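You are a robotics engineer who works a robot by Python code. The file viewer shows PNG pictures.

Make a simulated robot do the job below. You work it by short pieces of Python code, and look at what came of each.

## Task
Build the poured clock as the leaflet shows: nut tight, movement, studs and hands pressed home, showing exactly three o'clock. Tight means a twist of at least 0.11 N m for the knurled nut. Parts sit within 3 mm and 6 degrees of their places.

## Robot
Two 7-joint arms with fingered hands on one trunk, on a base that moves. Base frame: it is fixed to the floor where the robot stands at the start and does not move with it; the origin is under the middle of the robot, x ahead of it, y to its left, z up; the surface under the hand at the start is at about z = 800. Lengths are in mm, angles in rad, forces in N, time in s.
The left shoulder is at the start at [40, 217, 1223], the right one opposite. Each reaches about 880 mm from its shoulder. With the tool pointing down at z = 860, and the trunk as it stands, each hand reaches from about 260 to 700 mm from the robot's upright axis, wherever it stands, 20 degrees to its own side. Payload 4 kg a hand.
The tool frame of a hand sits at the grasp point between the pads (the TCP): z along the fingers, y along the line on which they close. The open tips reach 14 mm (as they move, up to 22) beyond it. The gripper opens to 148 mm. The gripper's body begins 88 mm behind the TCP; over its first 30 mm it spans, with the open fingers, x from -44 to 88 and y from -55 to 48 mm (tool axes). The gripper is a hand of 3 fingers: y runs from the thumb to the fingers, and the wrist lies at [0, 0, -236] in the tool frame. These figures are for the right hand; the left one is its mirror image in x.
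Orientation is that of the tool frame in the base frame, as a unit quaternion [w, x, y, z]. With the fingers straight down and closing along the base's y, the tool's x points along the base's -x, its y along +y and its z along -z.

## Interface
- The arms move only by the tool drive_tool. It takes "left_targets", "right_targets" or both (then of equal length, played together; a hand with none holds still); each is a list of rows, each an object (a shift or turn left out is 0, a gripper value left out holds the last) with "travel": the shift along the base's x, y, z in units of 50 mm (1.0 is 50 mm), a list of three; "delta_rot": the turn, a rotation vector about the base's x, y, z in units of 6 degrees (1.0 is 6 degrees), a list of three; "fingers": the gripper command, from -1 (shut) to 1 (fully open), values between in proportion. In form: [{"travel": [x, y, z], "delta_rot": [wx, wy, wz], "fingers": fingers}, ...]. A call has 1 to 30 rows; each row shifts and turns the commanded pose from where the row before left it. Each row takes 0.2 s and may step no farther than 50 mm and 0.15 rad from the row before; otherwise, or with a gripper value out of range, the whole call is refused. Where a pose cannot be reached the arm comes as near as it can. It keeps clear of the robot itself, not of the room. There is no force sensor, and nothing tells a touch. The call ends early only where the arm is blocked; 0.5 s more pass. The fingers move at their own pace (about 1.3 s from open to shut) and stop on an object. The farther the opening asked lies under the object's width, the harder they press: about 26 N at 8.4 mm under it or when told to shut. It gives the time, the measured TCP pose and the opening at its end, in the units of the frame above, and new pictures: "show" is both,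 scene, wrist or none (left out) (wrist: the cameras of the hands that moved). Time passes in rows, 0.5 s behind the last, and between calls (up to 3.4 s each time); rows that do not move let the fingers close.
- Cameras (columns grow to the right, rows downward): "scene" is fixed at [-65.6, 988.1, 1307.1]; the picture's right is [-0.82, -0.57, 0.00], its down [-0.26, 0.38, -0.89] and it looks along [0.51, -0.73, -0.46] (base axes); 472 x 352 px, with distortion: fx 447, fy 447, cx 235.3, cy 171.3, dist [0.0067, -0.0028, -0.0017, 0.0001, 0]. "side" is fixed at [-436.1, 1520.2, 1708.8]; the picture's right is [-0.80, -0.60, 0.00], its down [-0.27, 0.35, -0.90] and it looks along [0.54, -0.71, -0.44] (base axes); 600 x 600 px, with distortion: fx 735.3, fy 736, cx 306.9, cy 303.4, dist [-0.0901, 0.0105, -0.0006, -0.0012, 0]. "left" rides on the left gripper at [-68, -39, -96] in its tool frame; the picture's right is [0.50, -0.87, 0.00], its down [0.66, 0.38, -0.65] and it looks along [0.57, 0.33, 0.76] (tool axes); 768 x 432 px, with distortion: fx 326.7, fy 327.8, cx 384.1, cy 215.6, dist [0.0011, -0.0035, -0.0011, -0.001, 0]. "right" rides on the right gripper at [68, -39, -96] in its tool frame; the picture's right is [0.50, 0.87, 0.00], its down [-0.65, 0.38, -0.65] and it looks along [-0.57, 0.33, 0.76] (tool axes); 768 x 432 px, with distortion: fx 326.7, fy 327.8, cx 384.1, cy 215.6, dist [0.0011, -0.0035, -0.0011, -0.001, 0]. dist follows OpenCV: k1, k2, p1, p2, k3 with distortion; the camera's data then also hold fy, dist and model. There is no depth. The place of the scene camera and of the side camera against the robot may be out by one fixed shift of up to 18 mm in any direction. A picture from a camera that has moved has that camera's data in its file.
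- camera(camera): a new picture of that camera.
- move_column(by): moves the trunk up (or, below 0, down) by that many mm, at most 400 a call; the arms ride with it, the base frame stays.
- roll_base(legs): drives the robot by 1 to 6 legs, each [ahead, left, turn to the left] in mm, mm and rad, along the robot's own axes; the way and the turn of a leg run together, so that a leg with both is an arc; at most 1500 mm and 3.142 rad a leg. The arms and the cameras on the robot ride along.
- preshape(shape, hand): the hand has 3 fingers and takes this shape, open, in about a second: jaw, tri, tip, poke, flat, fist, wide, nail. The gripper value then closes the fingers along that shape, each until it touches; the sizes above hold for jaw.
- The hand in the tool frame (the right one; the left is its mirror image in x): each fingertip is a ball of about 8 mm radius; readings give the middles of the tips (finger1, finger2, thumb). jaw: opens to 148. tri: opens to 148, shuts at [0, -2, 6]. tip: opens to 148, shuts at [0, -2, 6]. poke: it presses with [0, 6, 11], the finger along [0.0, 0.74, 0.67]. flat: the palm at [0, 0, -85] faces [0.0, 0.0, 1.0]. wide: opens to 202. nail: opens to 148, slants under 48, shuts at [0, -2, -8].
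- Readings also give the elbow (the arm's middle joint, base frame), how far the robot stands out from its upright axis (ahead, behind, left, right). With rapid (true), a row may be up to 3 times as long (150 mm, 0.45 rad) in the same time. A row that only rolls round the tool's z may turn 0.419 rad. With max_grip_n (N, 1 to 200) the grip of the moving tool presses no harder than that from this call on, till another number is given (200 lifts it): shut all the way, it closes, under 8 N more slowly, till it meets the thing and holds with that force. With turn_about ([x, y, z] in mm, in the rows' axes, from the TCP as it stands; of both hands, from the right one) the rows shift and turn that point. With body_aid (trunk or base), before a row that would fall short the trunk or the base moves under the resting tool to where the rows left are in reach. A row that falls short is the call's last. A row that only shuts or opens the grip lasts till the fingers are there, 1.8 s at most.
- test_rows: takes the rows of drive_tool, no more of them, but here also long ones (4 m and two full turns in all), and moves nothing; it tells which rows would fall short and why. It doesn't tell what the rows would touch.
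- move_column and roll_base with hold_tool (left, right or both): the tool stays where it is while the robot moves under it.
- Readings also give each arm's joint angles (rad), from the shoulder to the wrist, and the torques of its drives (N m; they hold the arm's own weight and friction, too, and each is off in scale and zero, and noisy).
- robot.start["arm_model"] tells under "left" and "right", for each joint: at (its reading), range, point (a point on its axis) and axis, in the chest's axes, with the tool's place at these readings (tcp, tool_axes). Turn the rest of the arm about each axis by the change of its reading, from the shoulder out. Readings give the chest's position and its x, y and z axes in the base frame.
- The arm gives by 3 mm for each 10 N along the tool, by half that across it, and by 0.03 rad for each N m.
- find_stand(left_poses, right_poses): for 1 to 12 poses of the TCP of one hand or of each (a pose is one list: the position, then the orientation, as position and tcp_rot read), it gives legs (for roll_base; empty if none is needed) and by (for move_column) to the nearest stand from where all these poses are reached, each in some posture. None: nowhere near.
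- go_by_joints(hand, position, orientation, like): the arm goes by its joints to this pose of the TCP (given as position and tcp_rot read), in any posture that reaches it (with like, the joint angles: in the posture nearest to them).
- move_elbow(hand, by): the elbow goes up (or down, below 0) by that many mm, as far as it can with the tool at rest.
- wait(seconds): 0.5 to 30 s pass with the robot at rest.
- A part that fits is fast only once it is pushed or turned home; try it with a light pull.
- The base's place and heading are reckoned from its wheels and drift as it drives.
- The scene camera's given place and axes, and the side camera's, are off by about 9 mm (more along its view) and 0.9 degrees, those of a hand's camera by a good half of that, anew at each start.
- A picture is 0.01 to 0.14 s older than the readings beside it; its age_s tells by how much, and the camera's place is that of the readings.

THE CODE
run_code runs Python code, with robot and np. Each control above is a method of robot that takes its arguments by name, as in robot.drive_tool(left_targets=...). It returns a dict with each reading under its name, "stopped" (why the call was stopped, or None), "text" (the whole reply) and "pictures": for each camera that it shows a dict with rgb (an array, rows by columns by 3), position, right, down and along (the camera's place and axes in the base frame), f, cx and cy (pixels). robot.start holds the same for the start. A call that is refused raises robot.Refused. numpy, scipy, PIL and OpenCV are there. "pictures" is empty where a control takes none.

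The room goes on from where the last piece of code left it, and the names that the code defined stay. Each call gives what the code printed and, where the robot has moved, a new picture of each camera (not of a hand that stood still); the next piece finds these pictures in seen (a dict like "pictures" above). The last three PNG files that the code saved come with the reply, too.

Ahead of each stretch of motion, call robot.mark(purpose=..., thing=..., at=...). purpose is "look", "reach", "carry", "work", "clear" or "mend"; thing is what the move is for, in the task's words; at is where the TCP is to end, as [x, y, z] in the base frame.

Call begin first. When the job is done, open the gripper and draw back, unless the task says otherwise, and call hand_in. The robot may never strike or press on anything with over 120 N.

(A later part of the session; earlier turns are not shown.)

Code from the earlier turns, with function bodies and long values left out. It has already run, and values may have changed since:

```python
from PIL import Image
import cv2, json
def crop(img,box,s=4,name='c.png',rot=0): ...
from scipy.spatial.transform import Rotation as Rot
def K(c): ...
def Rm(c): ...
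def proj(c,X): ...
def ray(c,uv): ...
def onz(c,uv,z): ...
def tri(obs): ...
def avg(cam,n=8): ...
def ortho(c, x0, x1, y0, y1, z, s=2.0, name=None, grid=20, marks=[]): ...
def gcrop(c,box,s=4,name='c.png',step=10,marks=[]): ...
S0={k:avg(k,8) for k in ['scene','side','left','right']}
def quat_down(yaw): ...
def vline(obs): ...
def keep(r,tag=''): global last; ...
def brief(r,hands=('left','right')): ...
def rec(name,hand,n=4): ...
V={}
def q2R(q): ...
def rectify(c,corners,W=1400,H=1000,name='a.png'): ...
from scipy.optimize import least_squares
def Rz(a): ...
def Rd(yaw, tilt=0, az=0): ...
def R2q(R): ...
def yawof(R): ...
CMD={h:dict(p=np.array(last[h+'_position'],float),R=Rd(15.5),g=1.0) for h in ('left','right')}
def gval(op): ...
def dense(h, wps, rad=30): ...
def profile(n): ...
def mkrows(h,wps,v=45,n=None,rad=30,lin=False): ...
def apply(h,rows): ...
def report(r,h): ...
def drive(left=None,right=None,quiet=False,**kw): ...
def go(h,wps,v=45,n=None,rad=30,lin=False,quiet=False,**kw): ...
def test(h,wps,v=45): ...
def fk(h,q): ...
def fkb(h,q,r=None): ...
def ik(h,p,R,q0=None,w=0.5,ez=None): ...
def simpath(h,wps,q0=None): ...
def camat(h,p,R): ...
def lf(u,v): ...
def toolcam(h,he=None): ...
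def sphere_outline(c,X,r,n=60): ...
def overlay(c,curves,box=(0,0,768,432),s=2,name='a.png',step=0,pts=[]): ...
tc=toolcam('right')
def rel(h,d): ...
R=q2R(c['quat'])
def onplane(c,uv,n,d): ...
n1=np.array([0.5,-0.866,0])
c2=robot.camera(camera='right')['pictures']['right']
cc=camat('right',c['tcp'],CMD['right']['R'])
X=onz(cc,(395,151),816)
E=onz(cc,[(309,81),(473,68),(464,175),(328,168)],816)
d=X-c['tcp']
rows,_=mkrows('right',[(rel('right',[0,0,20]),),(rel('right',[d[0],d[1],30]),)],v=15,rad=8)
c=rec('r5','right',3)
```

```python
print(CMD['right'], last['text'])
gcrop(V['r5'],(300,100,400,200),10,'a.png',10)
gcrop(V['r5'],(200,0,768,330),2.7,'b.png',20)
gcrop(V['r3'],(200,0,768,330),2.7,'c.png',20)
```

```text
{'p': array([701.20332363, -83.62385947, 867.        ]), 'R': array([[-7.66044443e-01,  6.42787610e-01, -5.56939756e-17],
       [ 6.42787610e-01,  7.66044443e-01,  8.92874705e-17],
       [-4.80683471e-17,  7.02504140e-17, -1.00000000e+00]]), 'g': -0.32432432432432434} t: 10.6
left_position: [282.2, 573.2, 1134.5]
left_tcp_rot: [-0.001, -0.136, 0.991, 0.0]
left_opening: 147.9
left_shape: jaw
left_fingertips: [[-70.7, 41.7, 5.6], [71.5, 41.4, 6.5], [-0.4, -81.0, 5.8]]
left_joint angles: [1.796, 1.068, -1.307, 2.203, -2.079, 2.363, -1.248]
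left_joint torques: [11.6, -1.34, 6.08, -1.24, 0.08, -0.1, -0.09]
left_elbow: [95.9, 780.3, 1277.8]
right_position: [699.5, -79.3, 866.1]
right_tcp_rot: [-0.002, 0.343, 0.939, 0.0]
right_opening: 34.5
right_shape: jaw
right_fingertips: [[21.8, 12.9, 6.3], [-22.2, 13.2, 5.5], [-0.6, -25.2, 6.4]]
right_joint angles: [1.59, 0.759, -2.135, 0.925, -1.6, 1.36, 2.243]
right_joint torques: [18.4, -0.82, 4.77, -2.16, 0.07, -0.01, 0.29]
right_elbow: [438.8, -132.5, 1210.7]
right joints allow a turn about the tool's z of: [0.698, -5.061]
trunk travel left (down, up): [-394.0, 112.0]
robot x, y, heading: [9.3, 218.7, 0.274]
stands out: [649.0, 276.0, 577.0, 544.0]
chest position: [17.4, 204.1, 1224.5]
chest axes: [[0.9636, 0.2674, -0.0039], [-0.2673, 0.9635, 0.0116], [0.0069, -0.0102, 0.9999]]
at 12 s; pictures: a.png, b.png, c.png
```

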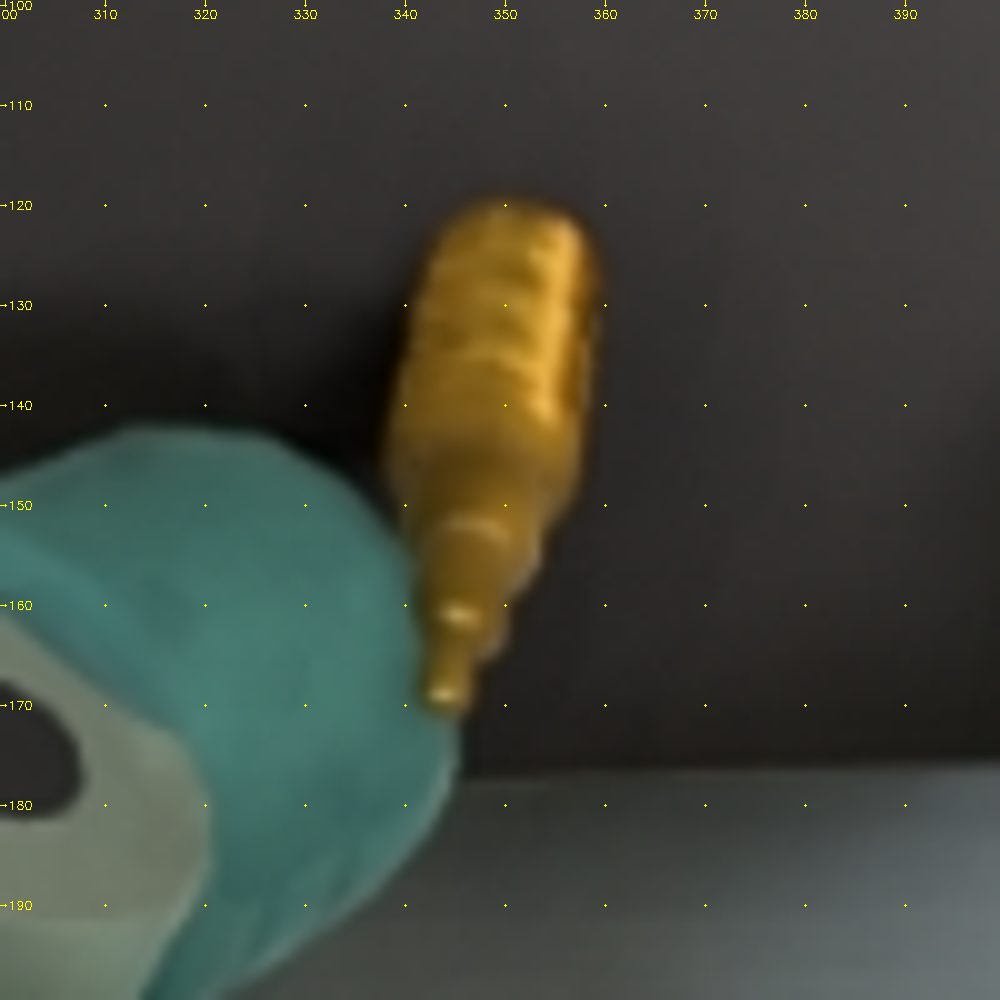

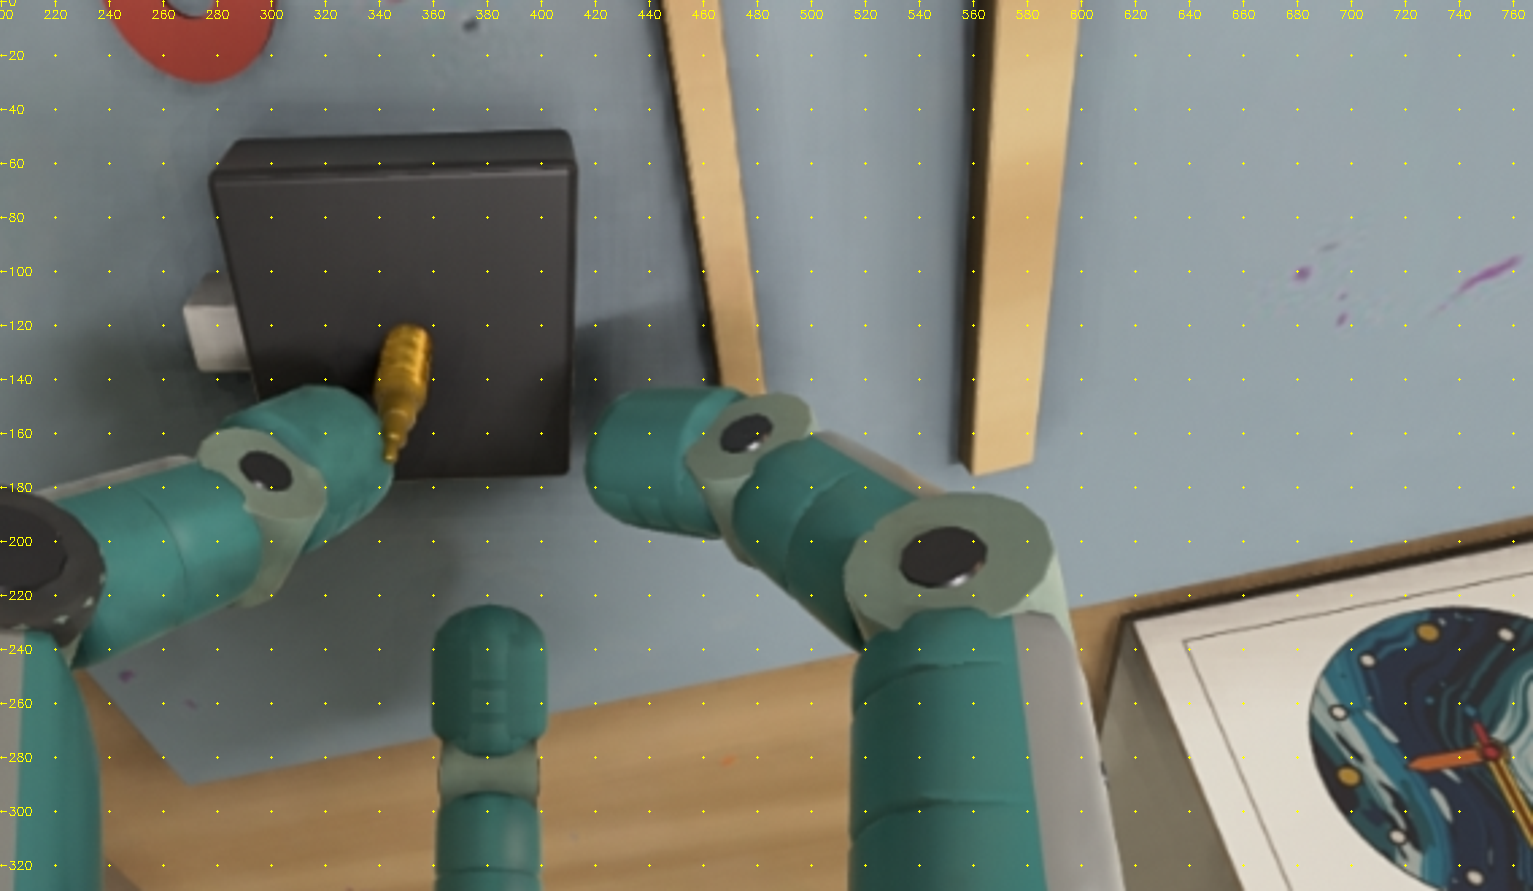

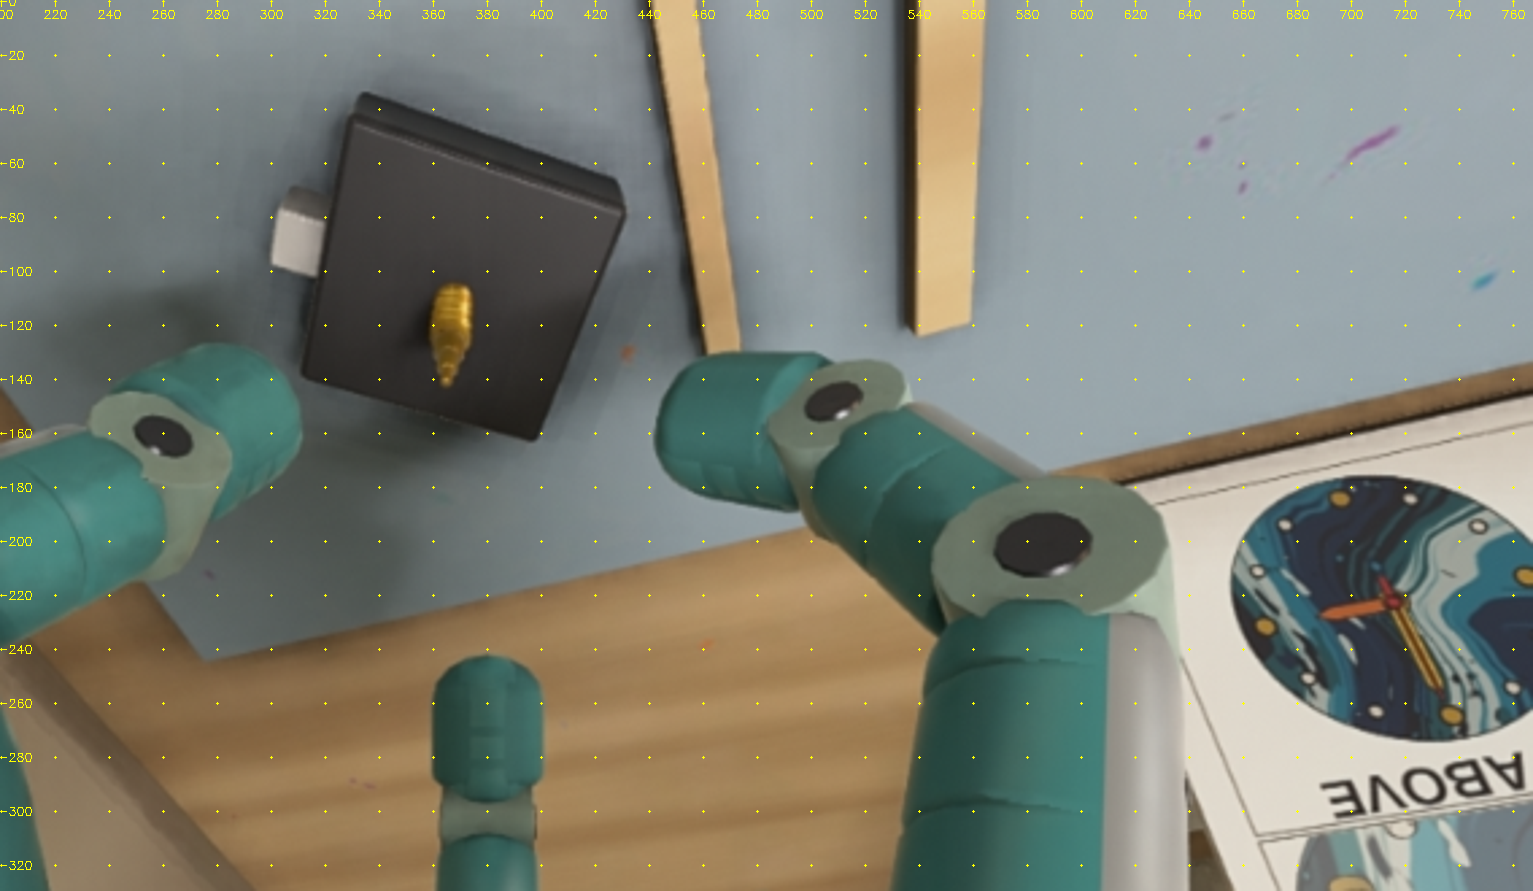

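```python
gcrop(V['r4'],(200,0,768,330),2.7,'a.png',20)
for nm,a,b in [('corner',(276,244),(269.5,290)),('dot',(645.3,52.3),(681.7,100.7)),('dot2',(660,69),(696.7,117.7)),('dot3',(277.3,212),(246,249.5)),('stick',(540,124),(560.5,175.5)),('or',(461,238),(469,281))]:
    print(nm,tri([(V['r3'],a),(V['r5'],b)]))
for k in ('r3','r4','r5'):
    c=V[k];print(k,c['position'],c['tcp'])
```

```text
corner (array([ 815.06726944, -189.71026284,  805.23820362]), [1.0, 1.0])
dot (array([708.56816202,  71.22046166, 803.04690998]), [0.1, 0.1])
dot2 (array([719.39074061,  82.39395674, 803.33038547]), [0.2, 0.2])
dot3 (array([ 753.47730623, -164.0436259 ,  831.31609555]), [9.5, 9.5])
stick (array([738.67684747,  15.41069111, 810.27420086]), [0.5, 0.5])
or (array([848.00003147, -32.18565156, 792.40770234]), [0.7, 0.7])
r3 [ 634.6  -63.5 1000.5] [713.3 -78.6 904.7]
r4 [632.3 -71.5 934.7] [707.9 -86.9 838.4]
r5 [621.6 -65.2 963.8] [699.5 -79.3 866.1]
at 12 s; pictures: a.png
```

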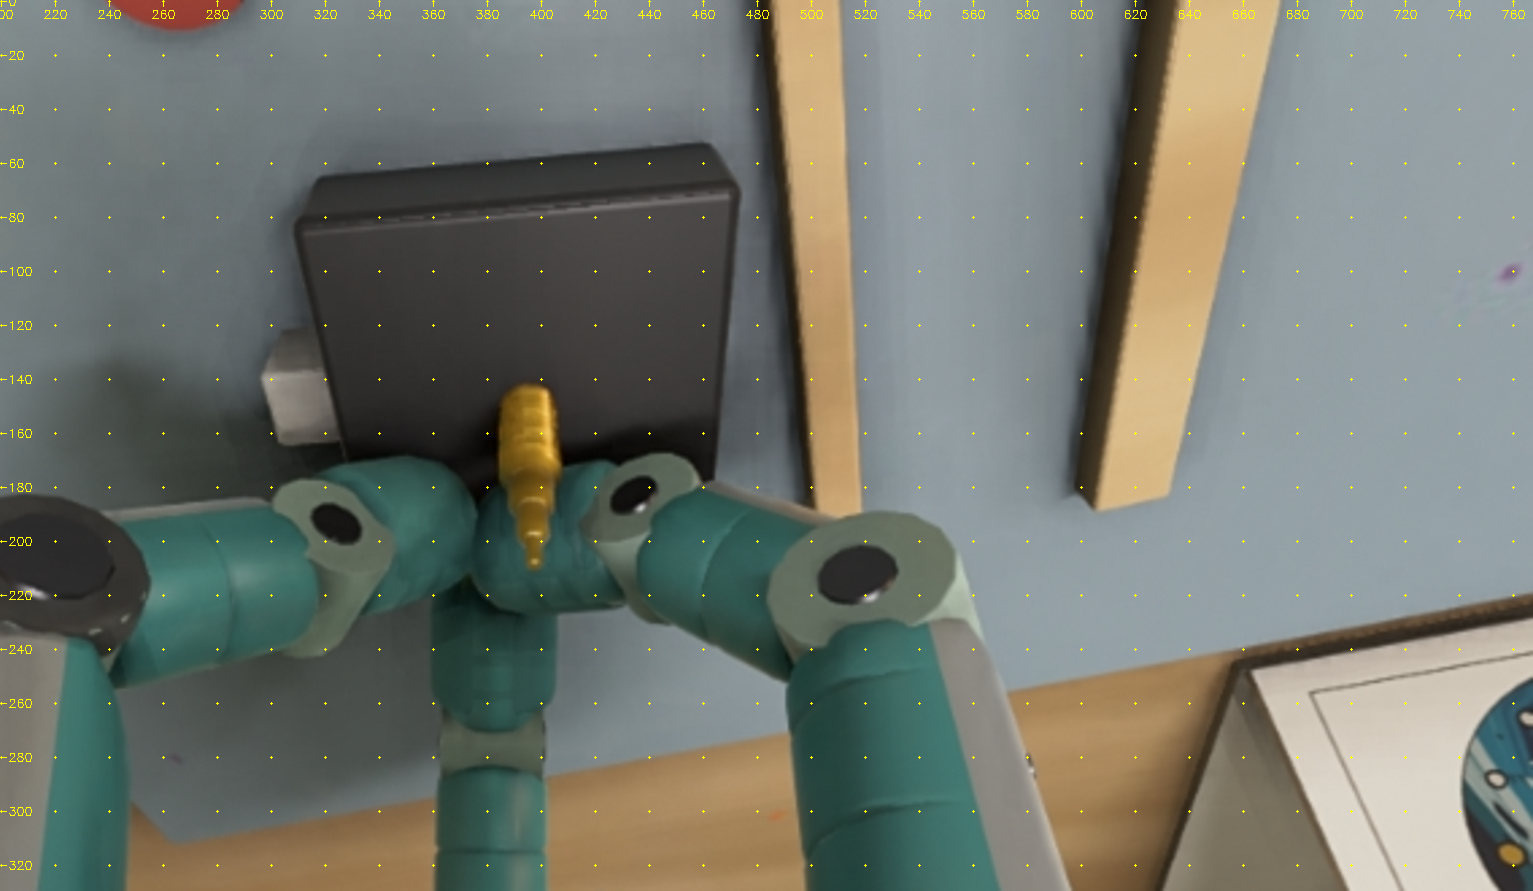

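```python
def fproj(pos,Rc,c,X):
    Y=(np.atleast_2d(X)-pos)@Rc.T
    x=Y[:,0]/Y[:,2];y=Y[:,1]/Y[:,2];k1,k2,p1,p2,k3=c['dist'];r2=x*x+y*y
    rad=1+k1*r2+k2*r2**2+k3*r2**3
    return np.c_[c['f']*(x*rad+2*p1*x*y+p2*(r2+2*x*x))+c['cx'],c['fy']*(y*rad+p1*(r2+2*y*y)+2*p2*x*y)+c['cy']]
def patch(c,X,half,s,yaw=0,img=None):
    n=int(2*half*s)+1; g=(np.arange(n)-(n-1)/2)/s
    A,B=np.meshgrid(-g,-g,indexing='ij')
    Pn=np.c_[A.ravel(),B.ravel(),np.zeros(A.size)]@Rz(yaw).T+X
    uv=fproj(np.array(c['position']),Rm(c),c,Pn).astype(np.float32)
    im=c.get('f32',c['rgb']) if img is None else img
    return cv2.remap(im.astype(np.float32),uv[:,0].reshape(n,n),uv[:,1].reshape(n,n),cv2.INTER_CUBIC,borderMode=cv2.BORDER_REPLICATE)
def resol(c,X):
    a=proj(c,[X,X+[1,0,0],X+[0,1,0]]);return 1/np.linalg.svd(a[1:]-a[0])[1][-1]
def normimg(p):
    L=np.log(np.maximum(p,8)); return (L-L.mean((0,1))).astype(np.float32)
def match(cref,c,X,half=10,srch=8,s=2.0,Xc=None):
    Xc=X if Xc is None else Xc
    ra,rb=resol(cref,X),resol(c,Xc)
    a=patch(cref,X,half,s);b=patch(c,Xc,half+srch,s)
    sg=0.7*s*np.sqrt(abs(ra**2-rb**2))
    if sg>.3:
        if ra<rb: a=cv2.GaussianBlur(a,(0,0),sg)
        else: b=cv2.GaussianBlur(b,(0,0),sg)
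    m=cv2.matchTemplate(normimg(b),normimg(a),cv2.TM_CCOEFF_NORMED)
    i,j=np.unravel_index(np.argmax(m),m.shape)
    if i in(0,m.shape[0]-1) or j in (0,m.shape[1]-1): return None,0
    di=.5*(m[i-1,j]-m[i+1,j])/(m[i-1,j]-2*m[i,j]+m[i+1,j]);dj=.5*(m[i,j-1]-m[i,j+1])/(m[i,j-1]-2*m[i,j]+m[i,j+1])
    o=(m.shape[0]-1)/2
    Y=Xc+np.array([-(i+di-o)/s,-(j+dj-o)/s,0])
    return proj(c,Y)[0],float(m[i,j])
V['sc0']=S0['scene'];V['sd0']=S0['side']
ortho(V['r0'],280,860,-260,640,803,1.7,'a.png',50)
ortho(V['r1'],280,860,-160,760,803,1.7,'b.png',50)
```

```text
at 12 s; pictures: a.png, b.png
```

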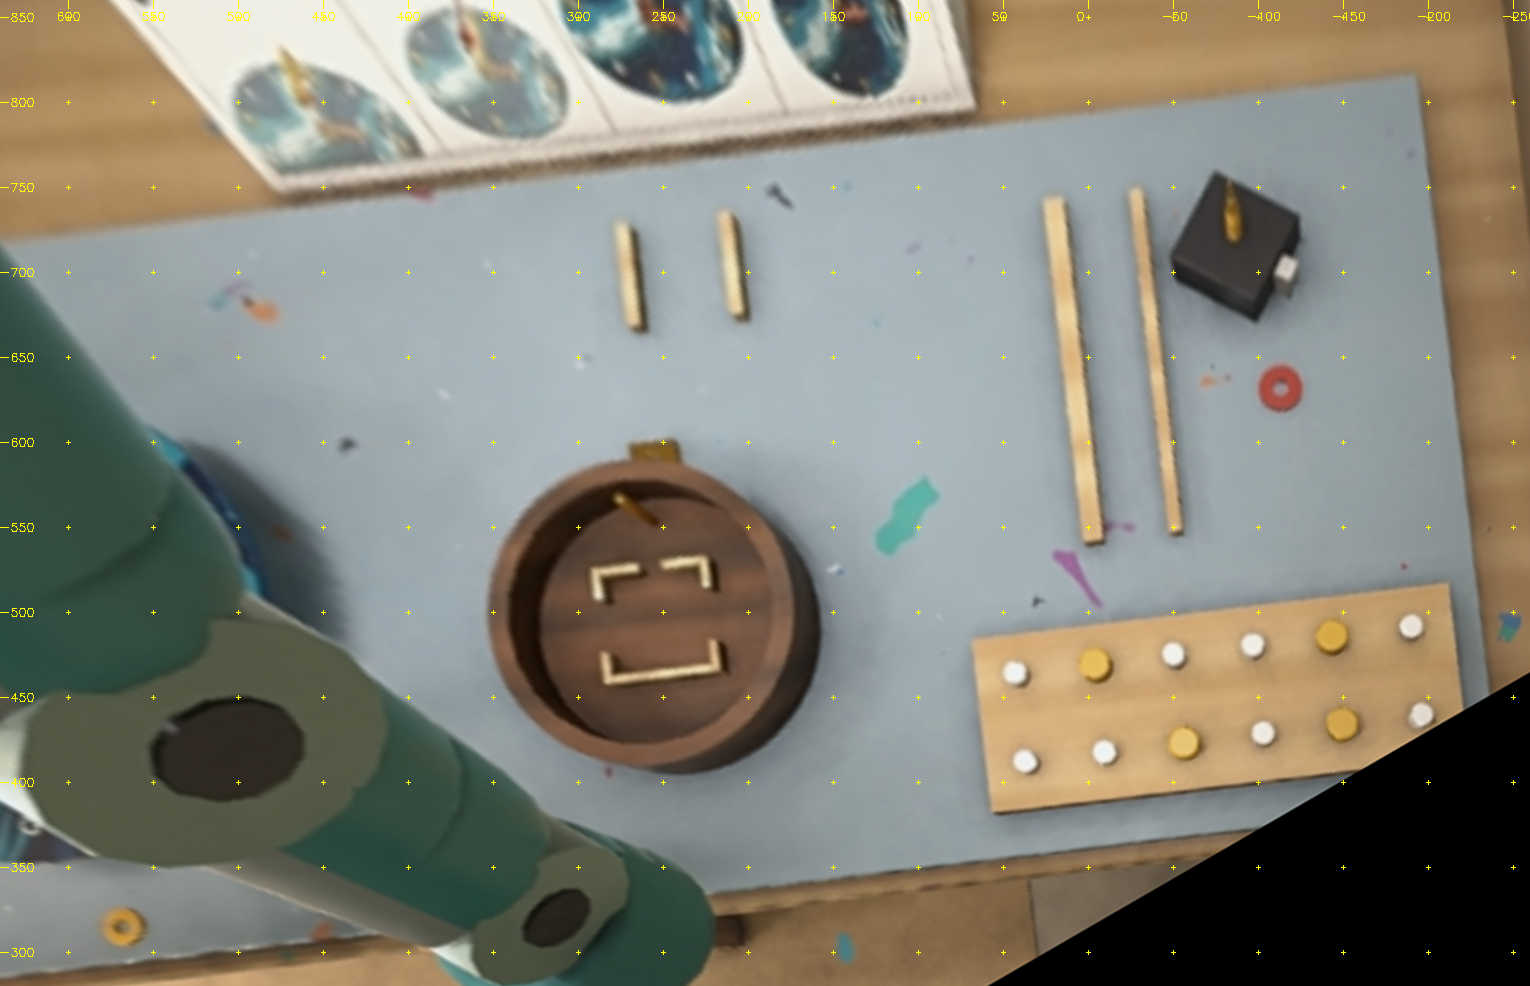

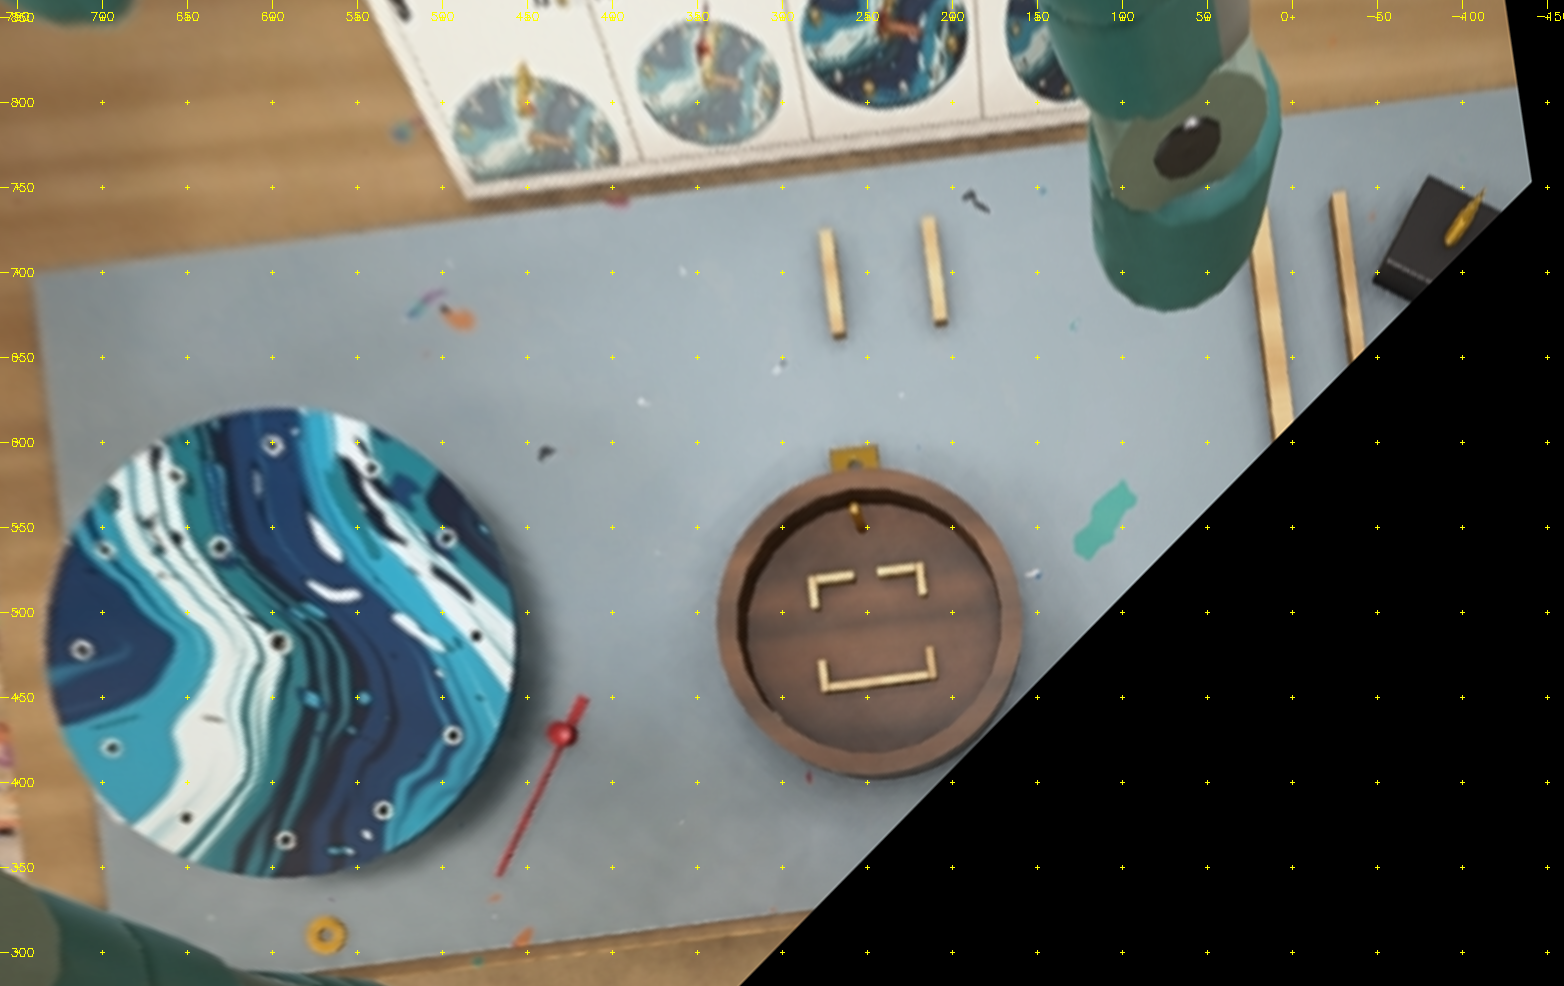

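```python
LM={};OBS={}
ZM=803.
def addlm(name,ref,xy,z=None,half=9,plane='mat'):
    X=np.array([xy[0],xy[1],ZM if z is None else z],float)
    LM[name]=dict(X=X,ref=ref,half=half,plane=plane); OBS[(ref,name)]=proj(cam(ref),X)[0]
FIT={}
def cam(n):
    c=dict(V[n])
    if n in FIT: c.update(position=FIT[n][0],right=FIT[n][1][0],down=FIT[n][1][1],along=FIT[n][1][2])
    return c
for nm,xy,h in [('blk1',(744,182),11),('blu1',(751,142),6),('pur1',(715,103),8),('pur2',(707,70),5),('cy1',(671,125),6),('or1',(636,-73),13),('grn',(556,107),28),('wb',(525,149),9),('blk2',(507,30),8),('pur3',(522,8),22),('red1',(527,-186),6),('corner',(816,-193),10),('pur4',(783,-177),5),('pur5',(769,-189),5)]:
    addlm(nm,'r0',xy,half=h)
for nm,xy,h in [('blk3',(594,439),10),('w1',(624,382),7),('w2',(644,301),9),('orp',(677,500),24),('red2',(403,284),5),('w3',(701,358),6),('or2',(332,469),7),('or3',(309,453),8),('w4',(321,636),6),('w5',(377,359),5),('w6',(628,230),5),('pink',(741,397),8),('corner2',(700,741),10)]:
    addlm(nm,'r1',xy,half=h)
addlm('brass','r1',(310,569),z=804.5,half=14,plane=None)
addlm('redw','r0',(632,-113),z=805,half=15,plane=None)
def automatch(views,names=None,srch=8,thr=0.8,verbose=True):
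    for v in views:
        c=cam(v);got=[]
        for n in (names or LM):
            L=LM[n]
            if v==L['ref']: continue
            X=L['X'];Y=Rm(c)@(X-c['position'])
            if Y[2]<30: continue
            H,W=c['rgb'].shape[:2];hh=L['half']
            uv=proj(c,X+np.array([[hh,hh,0],[-hh,hh,0],[hh,-hh,0],[-hh,-hh,0]]))
            if uv.min()<0 or uv[:,0].max()>W-1 or uv[:,1].max()>H-1 or np.abs(Y[:2]/Y[2]).max()>1.5: continue
            cr_=cam(L['ref']);Xr=onz(cr_,OBS[(L['ref'],n)],X[2])
            p,sco=match(cr_,c,Xr,hh,srch,2.0 if resol(c,X)>.6 else 3.0,Xc=X)
            if p is not None and sco>thr: OBS[(v,n)]=p;got.append((n,round(sco,2),np.round(onz(c,p,X[2])-X,1)[:2].tolist()))
            else: OBS.pop((v,n),None)
        if verbose: print(v,got)
automatch(['r0','r1','r2','r3','r4','r5'],srch=9)
automatch(['l0','l1','sc0'],srch=22)
automatch(['sd0'],srch=45)
```

```text
r0 [('blk3', 0.99, [4.4, -3.4]), ('w1', 0.97, [4.5, -3.4]), ('w2', 0.97, [3.1, -4.4]), ('orp', 0.99, [4.9, -3.9]), ('red2', 0.93, [2.5, -2.2]), ('w3', 0.96, [4.1, -4.9]), ('or3', 0.91, [4.1, -2.3]), ('w4', 0.9, [5.4, -0.5]), ('w6', 0.98, [3.3, -3.0]), ('pink', 0.99, [4.5, -4.6]), ('brass', 0.93, [4.7, -2.1])]
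r1 [('blk1', 0.98, [-2.7, 5.0]), ('blu1', 0.97, [-2.8, 4.7]), ('cy1', 0.94, [-2.5, 4.2]), ('wb', 0.98, [-2.6, 2.8])]
r2 [('pink', 0.99, [7.0, 1.8])]
r3 [('blu1', 0.91, [0.2, 3.6]), ('pur1', 0.91, [0.6, 3.6]), ('pur2', 0.81, [1.3, 2.8]), ('corner', 0.97, [0.8, 1.9])]
r4 [('corner', 0.83, [-0.1, 3.8])]
r5 [('pur2', 0.81, [1.5, 2.6]), ('corner', 0.91, [1.2, 0.0])]
l0 [('or3', 0.97, [-13.4, 14.4]), ('w4', 0.91, [-12.7, 20.6]), ('brass', 0.88, [-12.8, 17.3])]
l1 []
sc0 [('pur2', 0.93, [8.8, -2.7]), ('cy1', 0.81, [-6.4, -15.3]), ('pur3', 0.87, [1.8, 20.5]), ('red1', 0.86, [-19.1, -11.7]), ('pur5', 0.91, [-0.5, -1.7]), ('w1', 0.9, [-6.8, 17.1]), ('w2', 0.86, [-6.2, 17.2]), ('red2', 0.94, [-11.1, 0.8]), ('or3', 0.88, [-8.1, 15.8]), ('w4', 0.92, [-3.8, 8.8]), ('w6', 0.91, [-4.9, 21.0]), ('pink', 0.92, [-13.1, 19.6])]
sd0 [('blk1', 0.81, [34.2, -13.2]), ('pur1', 0.84, [41.0, 19.4]), ('cy1', 0.87, [28.9, -10.0]), ('wb', 0.92, [11.1, -18.7]), ('blk2', 0.86, [-7.7, -25.8]), ('pur3', 0.9, [30.4, -11.6]), ('red1', 0.94, [-16.4, -16.6]), ('corner', 0.98, [37.6, -20.9]), ('pur4', 0.9, [38.2, -12.3]), ('pur5', 0.95, [-43.4, 0.5]), ('w1', 0.93, [34.4, -13.9]), ('w2', 0.88, [33.5, -14.7]), ('orp', 0.9, [37.9, -13.5]), ('red2', 0.95, [26.3, 1.0]), ('w3', 0.9, [-41.9, 10.8]), ('or3', 0.87, [33.8, -11.1]), ('w4', 0.86, [28.3, -7.6]), ('w6', 0.92, [31.1, 38.6]), ('pink', 0.97, [36.9, -15.9]), ('corner2', 0.81, [37.4, -17.3]), ('redw', 0.91, [31.8, -11.8])]
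at 12 s; pictures: none, as the robot has not moved
```

```python
from scipy.sparse import lil_matrix
def orthon(M):
    u,s,vt=np.linalg.svd(M);return u@vt
HE0={'right':(np.array([68,-39.26,-96.]),None),'left':(np.array([-68,-39.26,-96.]),None)}
a=np.radians(40.8)
def nomM(sg):
    al=np.array([-sg*np.sin(a)*.8660,np.sin(a)*.5,np.cos(a)]);ri=np.array([.5,sg*.8660,0]);return orthon(np.array([ri,np.cross(al,ri),al]))
HE0={'right':(np.array([68.4,-38.9,-95.8]),nomM(1)),'left':(np.array([-68.0,-39.0,-95.8]),nomM(-1))}
print(HE0['right'][1].round(3),HE0['left'][1].round(3))
HE={h:(HE0[h][0].copy(),HE0[h][1].copy()) for h in HE0}
STAND={'r0':0,'l0':0}
PLANES={'mat':803.}
TRUE={}
EXTRA=[] # (hand, X_tool, uv, sigma)
def rv(v): return Rot.from_rotvec(v).as_matrix()
def BA(views,verbose=True,sig_p=1.0,sig_r=0.002,fixlm=False):
    global FIT
    obs=[(v,n) for (v,n) in OBS if v in views and n in LM]
    names=[n for n in LM if sum(1 for o in obs if o[1]==n)>=1]
    pl=list(PLANES)
    iv={v:15+len(pl)+6*i for i,v in enumerate(views)};o=15+len(pl)+6*len(views);il={n:o+3*i for i,n in enumerate(names)}
    x0=np.zeros(o+3*len(names));x0[15:15+len(pl)]=[PLANES[p] for p in pl]
    for n in names: x0[il[n]:il[n]+3]=LM[n]['X']
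    byv={v:[n for (w,n) in obs if w==v] for v in views}
    base={}
    for v in views:
        c=V[v]
        if 'hand' in c:
            h=c['hand'];Rr=q2R(c['quat']);Rg=Rm(c).T@HE0[h][1];pg=c['position']-Rg@HE0[h][0]
            base[v]=(c['tcp'],Rr,pg,Rg)
    def he(x,h):
        k=0 if h=='right' else 6
        return HE0[h][0]+x[k:k+3],rv(x[k+3:k+6]*1e-2)@HE0[h][1]
    def pose(x,v):
        c=V[v];d=x[iv[v]:iv[v]+6]
        if 'hand' in c:
            p=base[v][0]+d[:3];R=rv(d[3:]*1e-2)@base[v][1]
            if STAND.get(v,1)==0:
                Q=Rz(np.degrees(x[14]*1e-2));p=Q@p+[x[12],x[13],0];R=Q@R
            t,M=he(x,c['hand']);return p+R@t,M@R.T,p,R
        return c['position']+d[:3],Rm(c)@rv(d[3:]*1e-2).T,None,None
    def res(x,sp=None):
        out=[]
        def add(r,cols):
            out.append(np.ravel(r))
            if sp is not None: sp.append((np.size(r),cols))
        add(np.r_[x[0:3]/5,x[3:6]/.8,x[6:9]/5,x[9:12]/.8,x[12:14]/6,x[14]/1.],list(range(15)))
        for v in views:
            c=V[v];d=x[iv[v]:iv[v]+6];cv_=list(range(iv[v],iv[v]+6))
            if 'hand' in c:
                pr,Rr,pg,Rg=base[v];R=rv(d[3:]*1e-2)@Rr
                add(np.r_[d[:3]/sig_p,d[3:]*1e-2/sig_r,(pr+d[:3]-pg)/sig_p,Rot.from_matrix(R@Rg.T).as_rotvec()/sig_r],cv_)
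                hc=(list(range(0,6)) if c['hand']=='right' else list(range(6,12)))+([12,13,14] if STAND.get(v,1)==0 else [])
            else: add(np.r_[d[:3]/15,d[3:]/1.5],cv_);hc=[]
            if byv[v]:
                pos,Rc,_,_=pose(x,v);X=np.array([x[il[n]:il[n]+3] for n in byv[v]])
                e=(fproj(pos,Rc,c,X)-np.array([OBS[(v,n)] for n in byv[v]]))/0.35
                e2=(e**2).sum(1,keepdims=True);e=e*np.sqrt(np.log1p(e2/4+1e-12)*4/(e2+4e-12))
                for i,n in enumerate(byv[v]): add(e[i],cv_+hc+[il[n],il[n]+1,il[n]+2])
        for n in names:
            if LM[n]['plane']: k=15+pl.index(LM[n]['plane']);add([(x[il[n]+2]-x[k])/0.1],[il[n]+2,k])
            else: add([(x[il[n]+2]-LM[n]['X'][2])/20],[il[n]+2])
        for h,X,uv,sg in EXTRA:
            t,M=he(x,h);add((fproj(t,M,S0[h],np.array(X))[0]-uv)/sg,list(range(0,6)) if h=='right' else list(range(6,12)))
        return np.concatenate(out)
    for v in views:
        if v in XV: x0[iv[v]:iv[v]+6]=XV[v]
    x0[:15]=XG
    sp=[];r0=res(x0,sp);J=lil_matrix((len(r0),len(x0)),dtype=int);i=0
    for k,cols in sp:
        for cc in cols: J[i:i+k,cc]=1
        i+=k
    from scipy.optimize._numdiff import approx_derivative,group_columns
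    Jc=J.tocsr();grp=group_columns(Jc)
    jac=lambda x: approx_derivative(res,x,method='2-point',abs_step=1e-5,sparsity=(Jc,grp)).toarray()
    s=least_squares(res,x0,jac=jac,x_scale='jac',max_nfev=60,ftol=1e-6);x=s.x
    cov=np.linalg.pinv(s.jac.T@s.jac);sd_=np.sqrt(np.diag(cov))
    XG[:]=x[:15]
    for h in HE: HE[h]=he(x,h)
    for i,p in enumerate(pl): PLANES[p]=x[15+i]
    for n in names: LM[n]['X']=x[il[n]:il[n]+3].copy()
    for v in views:
        XV[v]=x[iv[v]:iv[v]+6].copy();pos,Rc,p,R=pose(x,v);FIT[v]=(pos,Rc);TRUE[v]=(p,R)
    if verbose:
        print('cost',s.cost,'n',len(r0),len(x0));print('HE r',x[:6].round(2),'+-',sd_[:6].round(2));print('HE l',x[6:12].round(2),'+-',sd_[6:12].round(2));print('stand',x[12:15].round(2),{p:(round(PLANES[p],2),round(sd_[15+i],2)) for i,p in enumerate(pl)})
        for v in views[-verbose if verbose>1 else 0:]:
            e=[np.linalg.norm(proj(cam(v),LM[n]['X'])[0]-OBS[(v,n)]) for n in byv[v]]
            s_='' if 'hand' not in V[v] else ' vs given %s'%np.round(base[v][0]+XV[v][:3]-base[v][2],1)
            print(v,XV[v].round(2),len(e),'med %.2f max %.2f'%(np.median(e),max(e)) if e else '',s_)
    return s
XV={};XG=np.zeros(15)
for k in [('sd0',n) for n in ('pur1','wb','blk2','red1','pur5','w3','w6','red2')]+[('sc0',n) for n in ('pur2','cy1','red1','pur5','red2')]: OBS.pop(k,None)
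OBS[('r3','pur2')]=np.array([645.3,52.3]);OBS[('r5','pur2')]=np.array([681.7,100.7]);OBS[('r4','pur2')]=np.array([758.7,100.7])
VW=['sc0','sd0','l0','l1','r0','r1','r2','r3','r4','r5']
s=BA(VW)
automatch(VW,srch=5,thr=0.75)
s=BA(VW)
```

```text
[[ 0.5    0.866  0.   ]
 [-0.656  0.379 -0.653]
 [-0.566  0.327  0.757]] [[ 0.5   -0.866 -0.   ]
 [ 0.656  0.379 -0.653]
 [ 0.566  0.327  0.757]]
cost 52.36347955006401 n 304 163
HE r [ 3.86 -1.12 -6.42  0.2  -0.13  0.35] +- [1.73 1.94 2.65 0.25 0.27 0.26]
HE l [-5.16 -7.91  1.83 -0.84 -0.14 -0.18] +- [3.57 2.98 3.82 0.67 0.61 0.51]
stand [ 1.47 -1.01  0.61] {'mat': (np.float64(809.92), np.float64(2.61))}
sc0 [-8.27 -2.24 19.57  0.82 -0.63 -0.89] 7 med 0.30 max 3.52 
sd0 [-19.04   3.93  13.65  -0.17   1.38   0.26] 13 med 0.22 max 1.99 
l0 [-1.12 -0.05 -0.68  0.09 -0.03 -0.02] 3 med 0.13 max 0.19  vs given [ 1.3 -0.3  0.6]
l1 [-1.32 -0.51  0.62 -0.01  0.09  0.07] 0   vs given [ 1.3  0.5 -0.6]
r0 [ 0.71  0.42  0.42  0.04 -0.08  0.21] 26 med 0.11 max 0.84  vs given [-0.9 -0.1 -0.1]
r1 [ 0.49  0.43  0.05 -0.01  0.    0.03] 18 med 0.10 max 1.19  vs given [ 0.2 -0.2  0.2]
r2 [-0.22  0.3  -0.49 -0.1   0.1  -0.13] 1 med 0.12 max 0.12  vs given [-0.5 -0.6 -0.1]
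r3 [-1.06  0.13 -0.55 -0.26 -0.11  0.02] 4 med 0.06 max 0.07  vs given [ 0.5 -0.8 -0.3]
r4 [0.7  0.22 0.9  0.1  0.05 0.1 ] 2 med 0.10 max 0.14  vs given [-0.5 -1.   0.9]
r5 [-0.28  0.88  0.18  0.09  0.12  0.22] 2 med 0.12 max 0.21  vs given [ 0.8  0.6 -1.2]
sc0 [('blk1', 0.89, [-0.4, -1.2]), ('cy1', 0.84, [-3.5, 2.0]), ('blk2', 0.78, [0.7, -1.5]), ('pur3', 0.87, [0.3, -0.8]), ('corner', 0.97, [-3.8, 0.7]), ('w1', 0.91, [0.6, -0.4]), ('w2', 0.87, [0.7, -1.3]), ('red2', 0.86, [-4.2, -1.4]), ('w3', 0.87, [1.6, 0.2]), ('or2', 0.78, [-0.6, -1.8]), ('or3', 0.87, [0.2, -1.4]), ('w4', 0.93, [0.1, 0.0]), ('w6', 0.92, [-0.4, 1.4]), ('pink', 0.92, [-1.2, -0.0]), ('brass', 0.76, [-0.6, 0.7]), ('redw', 0.91, [-2.7, 2.3])]
sd0 [('blk1', 0.81, [-0.1, -0.0]), ('pur1', 0.82, [-0.5, 0.5]), ('pur2', 0.88, [-1.6, 4.5]), ('cy1', 0.86, [-3.1, 2.4]), ('blk2', 0.83, [-0.1, -0.2]), ('pur3', 0.9, [0.6, -1.0]), ('red1', 0.84, [3.0, -3.7]), ('corner', 0.98, [1.2, -3.3]), ('pur4', 0.9, [1.1, 3.6]), ('w1', 0.93, [-0.2, 0.3]), ('w2', 0.88, [-0.9, 0.6]), ('orp', 0.88, [1.4, 0.1]), ('w3', 0.87, [0.2, 0.7]), ('w4', 0.87, [-0.5, 0.4]), ('w6', 0.84, [1.7, 0.1]), ('pink', 0.97, [-0.9, 0.5]), ('corner2', 0.81, [0.8, -1.0]), ('redw', 0.91, [0.0, -0.0])]
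l0 [('or2', 0.77, [-0.4, -0.1]), ('or3', 0.97, [0.1, 0.2]), ('w4', 0.92, [-0.0, -0.0]), ('brass', 0.89, [0.1, -0.1])]
l1 [('w4', 0.92, [-0.4, -1.3])]
r0 [('blk3', 0.99, [0.1, 0.0]), ('w1', 0.97, [0.4, 0.3]), ('w2', 0.97, [0.1, -0.2]), ('orp', 0.99, [-0.4, -0.6]), ('red2', 0.93, [-0.3, -0.1]), ('w3', 0.96, [0.1, -0.5]), ('or3', 0.9, [-0.0, -0.9]), ('w4', 0.9, [0.2, 0.5]), ('w6', 0.98, [0.2, 0.4]), ('pink', 0.99, [0.3, 0.1]), ('brass', 0.93, [-0.1, 0.2])]
r1 [('blk1', 0.99, [0.0, 0.0]), ('blu1', 0.98, [0.0, -0.2]), ('cy1', 0.94, [0.1, 0.0]), ('wb', 0.98, [-0.1, -0.0])]
r2 [('pink', 0.99, [0.2, 0.2])]
r3 [('blu1', 0.91, [0.0, 0.1]), ('pur1', 0.91, [-0.0, 0.0]), ('pur2', 0.81, [-0.2, 1.4]), ('corner', 0.97, [-0.0, 0.0])]
r4 [('corner', 0.83, [0.1, 0.1])]
r5 [('pur2', 0.81, [-0.2, 1.4]), ('corner', 0.91, [0.0, -0.1])]
cost 52.412114706039276 n 336 163
HE r [ 2.84 -1.47 -7.85  0.05 -0.21  0.4 ] +- [1.74 1.75 2.53 0.24 0.26 0.25]
HE l [-5.37 -7.41  1.51 -0.82 -0.11 -0.11] +- [3.28 2.61 3.53 0.65 0.58 0.48]
stand [ 2.14 -2.17  0.76] {'mat': (np.float64(810.43), np.float64(2.49))}
sc0 [-7.73 -4.2  12.64  0.46 -1.02 -0.73] 16 med 0.26 max 1.41 
sd0 [-18.41   1.64   9.13  -0.27   1.21   0.3 ] 18 med 0.24 max 0.80 
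l0 [-1.21 -0.19 -0.71  0.07 -0.02 -0.02] 4 med 0.12 max 0.19  vs given [ 1.2 -0.4  0.6]
l1 [-1.27 -0.33  0.65  0.02  0.08  0.07] 1 med 0.05 max 0.05  vs given [ 1.4  0.7 -0.6]
r0 [ 0.81  0.55  0.45  0.04 -0.09  0.2 ] 26 med 0.12 max 1.10  vs given [-0.8  0.  -0. ]
r1 [ 0.43  0.31  0.1  -0.02  0.    0.07] 18 med 0.17 max 1.43  vs given [ 0.1 -0.3  0.3]
r2 [-0.2   0.27 -0.49 -0.11  0.09 -0.14] 1 med 0.12 max 0.12  vs given [-0.5 -0.6 -0.1]
r3 [-0.78 -0.03 -0.69 -0.27 -0.12  0.02] 4 med 0.04 max 0.07  vs given [ 0.8 -1.  -0.5]
r4 [0.21 0.57 1.2  0.15 0.06 0.09] 2 med 0.15 max 0.19  vs given [-1.  -0.7  1.2]
r5 [-0.09  0.68 -0.03  0.08  0.12  0.22] 2 med 0.15 max 0.24  vs given [ 1.   0.4 -1.4]
at 12 s; pictures: none, as the robot has not moved
```

```python
tc=toolcam('right')
ims=[overlay(V[k],[sphere_outline(tc,X,8.5) for X in V[k]['tips']],(230,110,530,290),4.5,None,20) for k in ('r3','r5')]
Image.fromarray(np.vstack(ims)).save('a.png')
overlay(V['r0'],[sphere_outline(tc,X,8.5) for X in V['r0']['tips']],(80,40,680,400),2.5,'b.png',20)
overlay(V['r4'],[sphere_outline(tc,X,8.5) for X in V['r4']['tips']],(280,130,480,290),6,'c.png',20)
```

```text
at 12 s; pictures: a.png, b.png, c.png
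```

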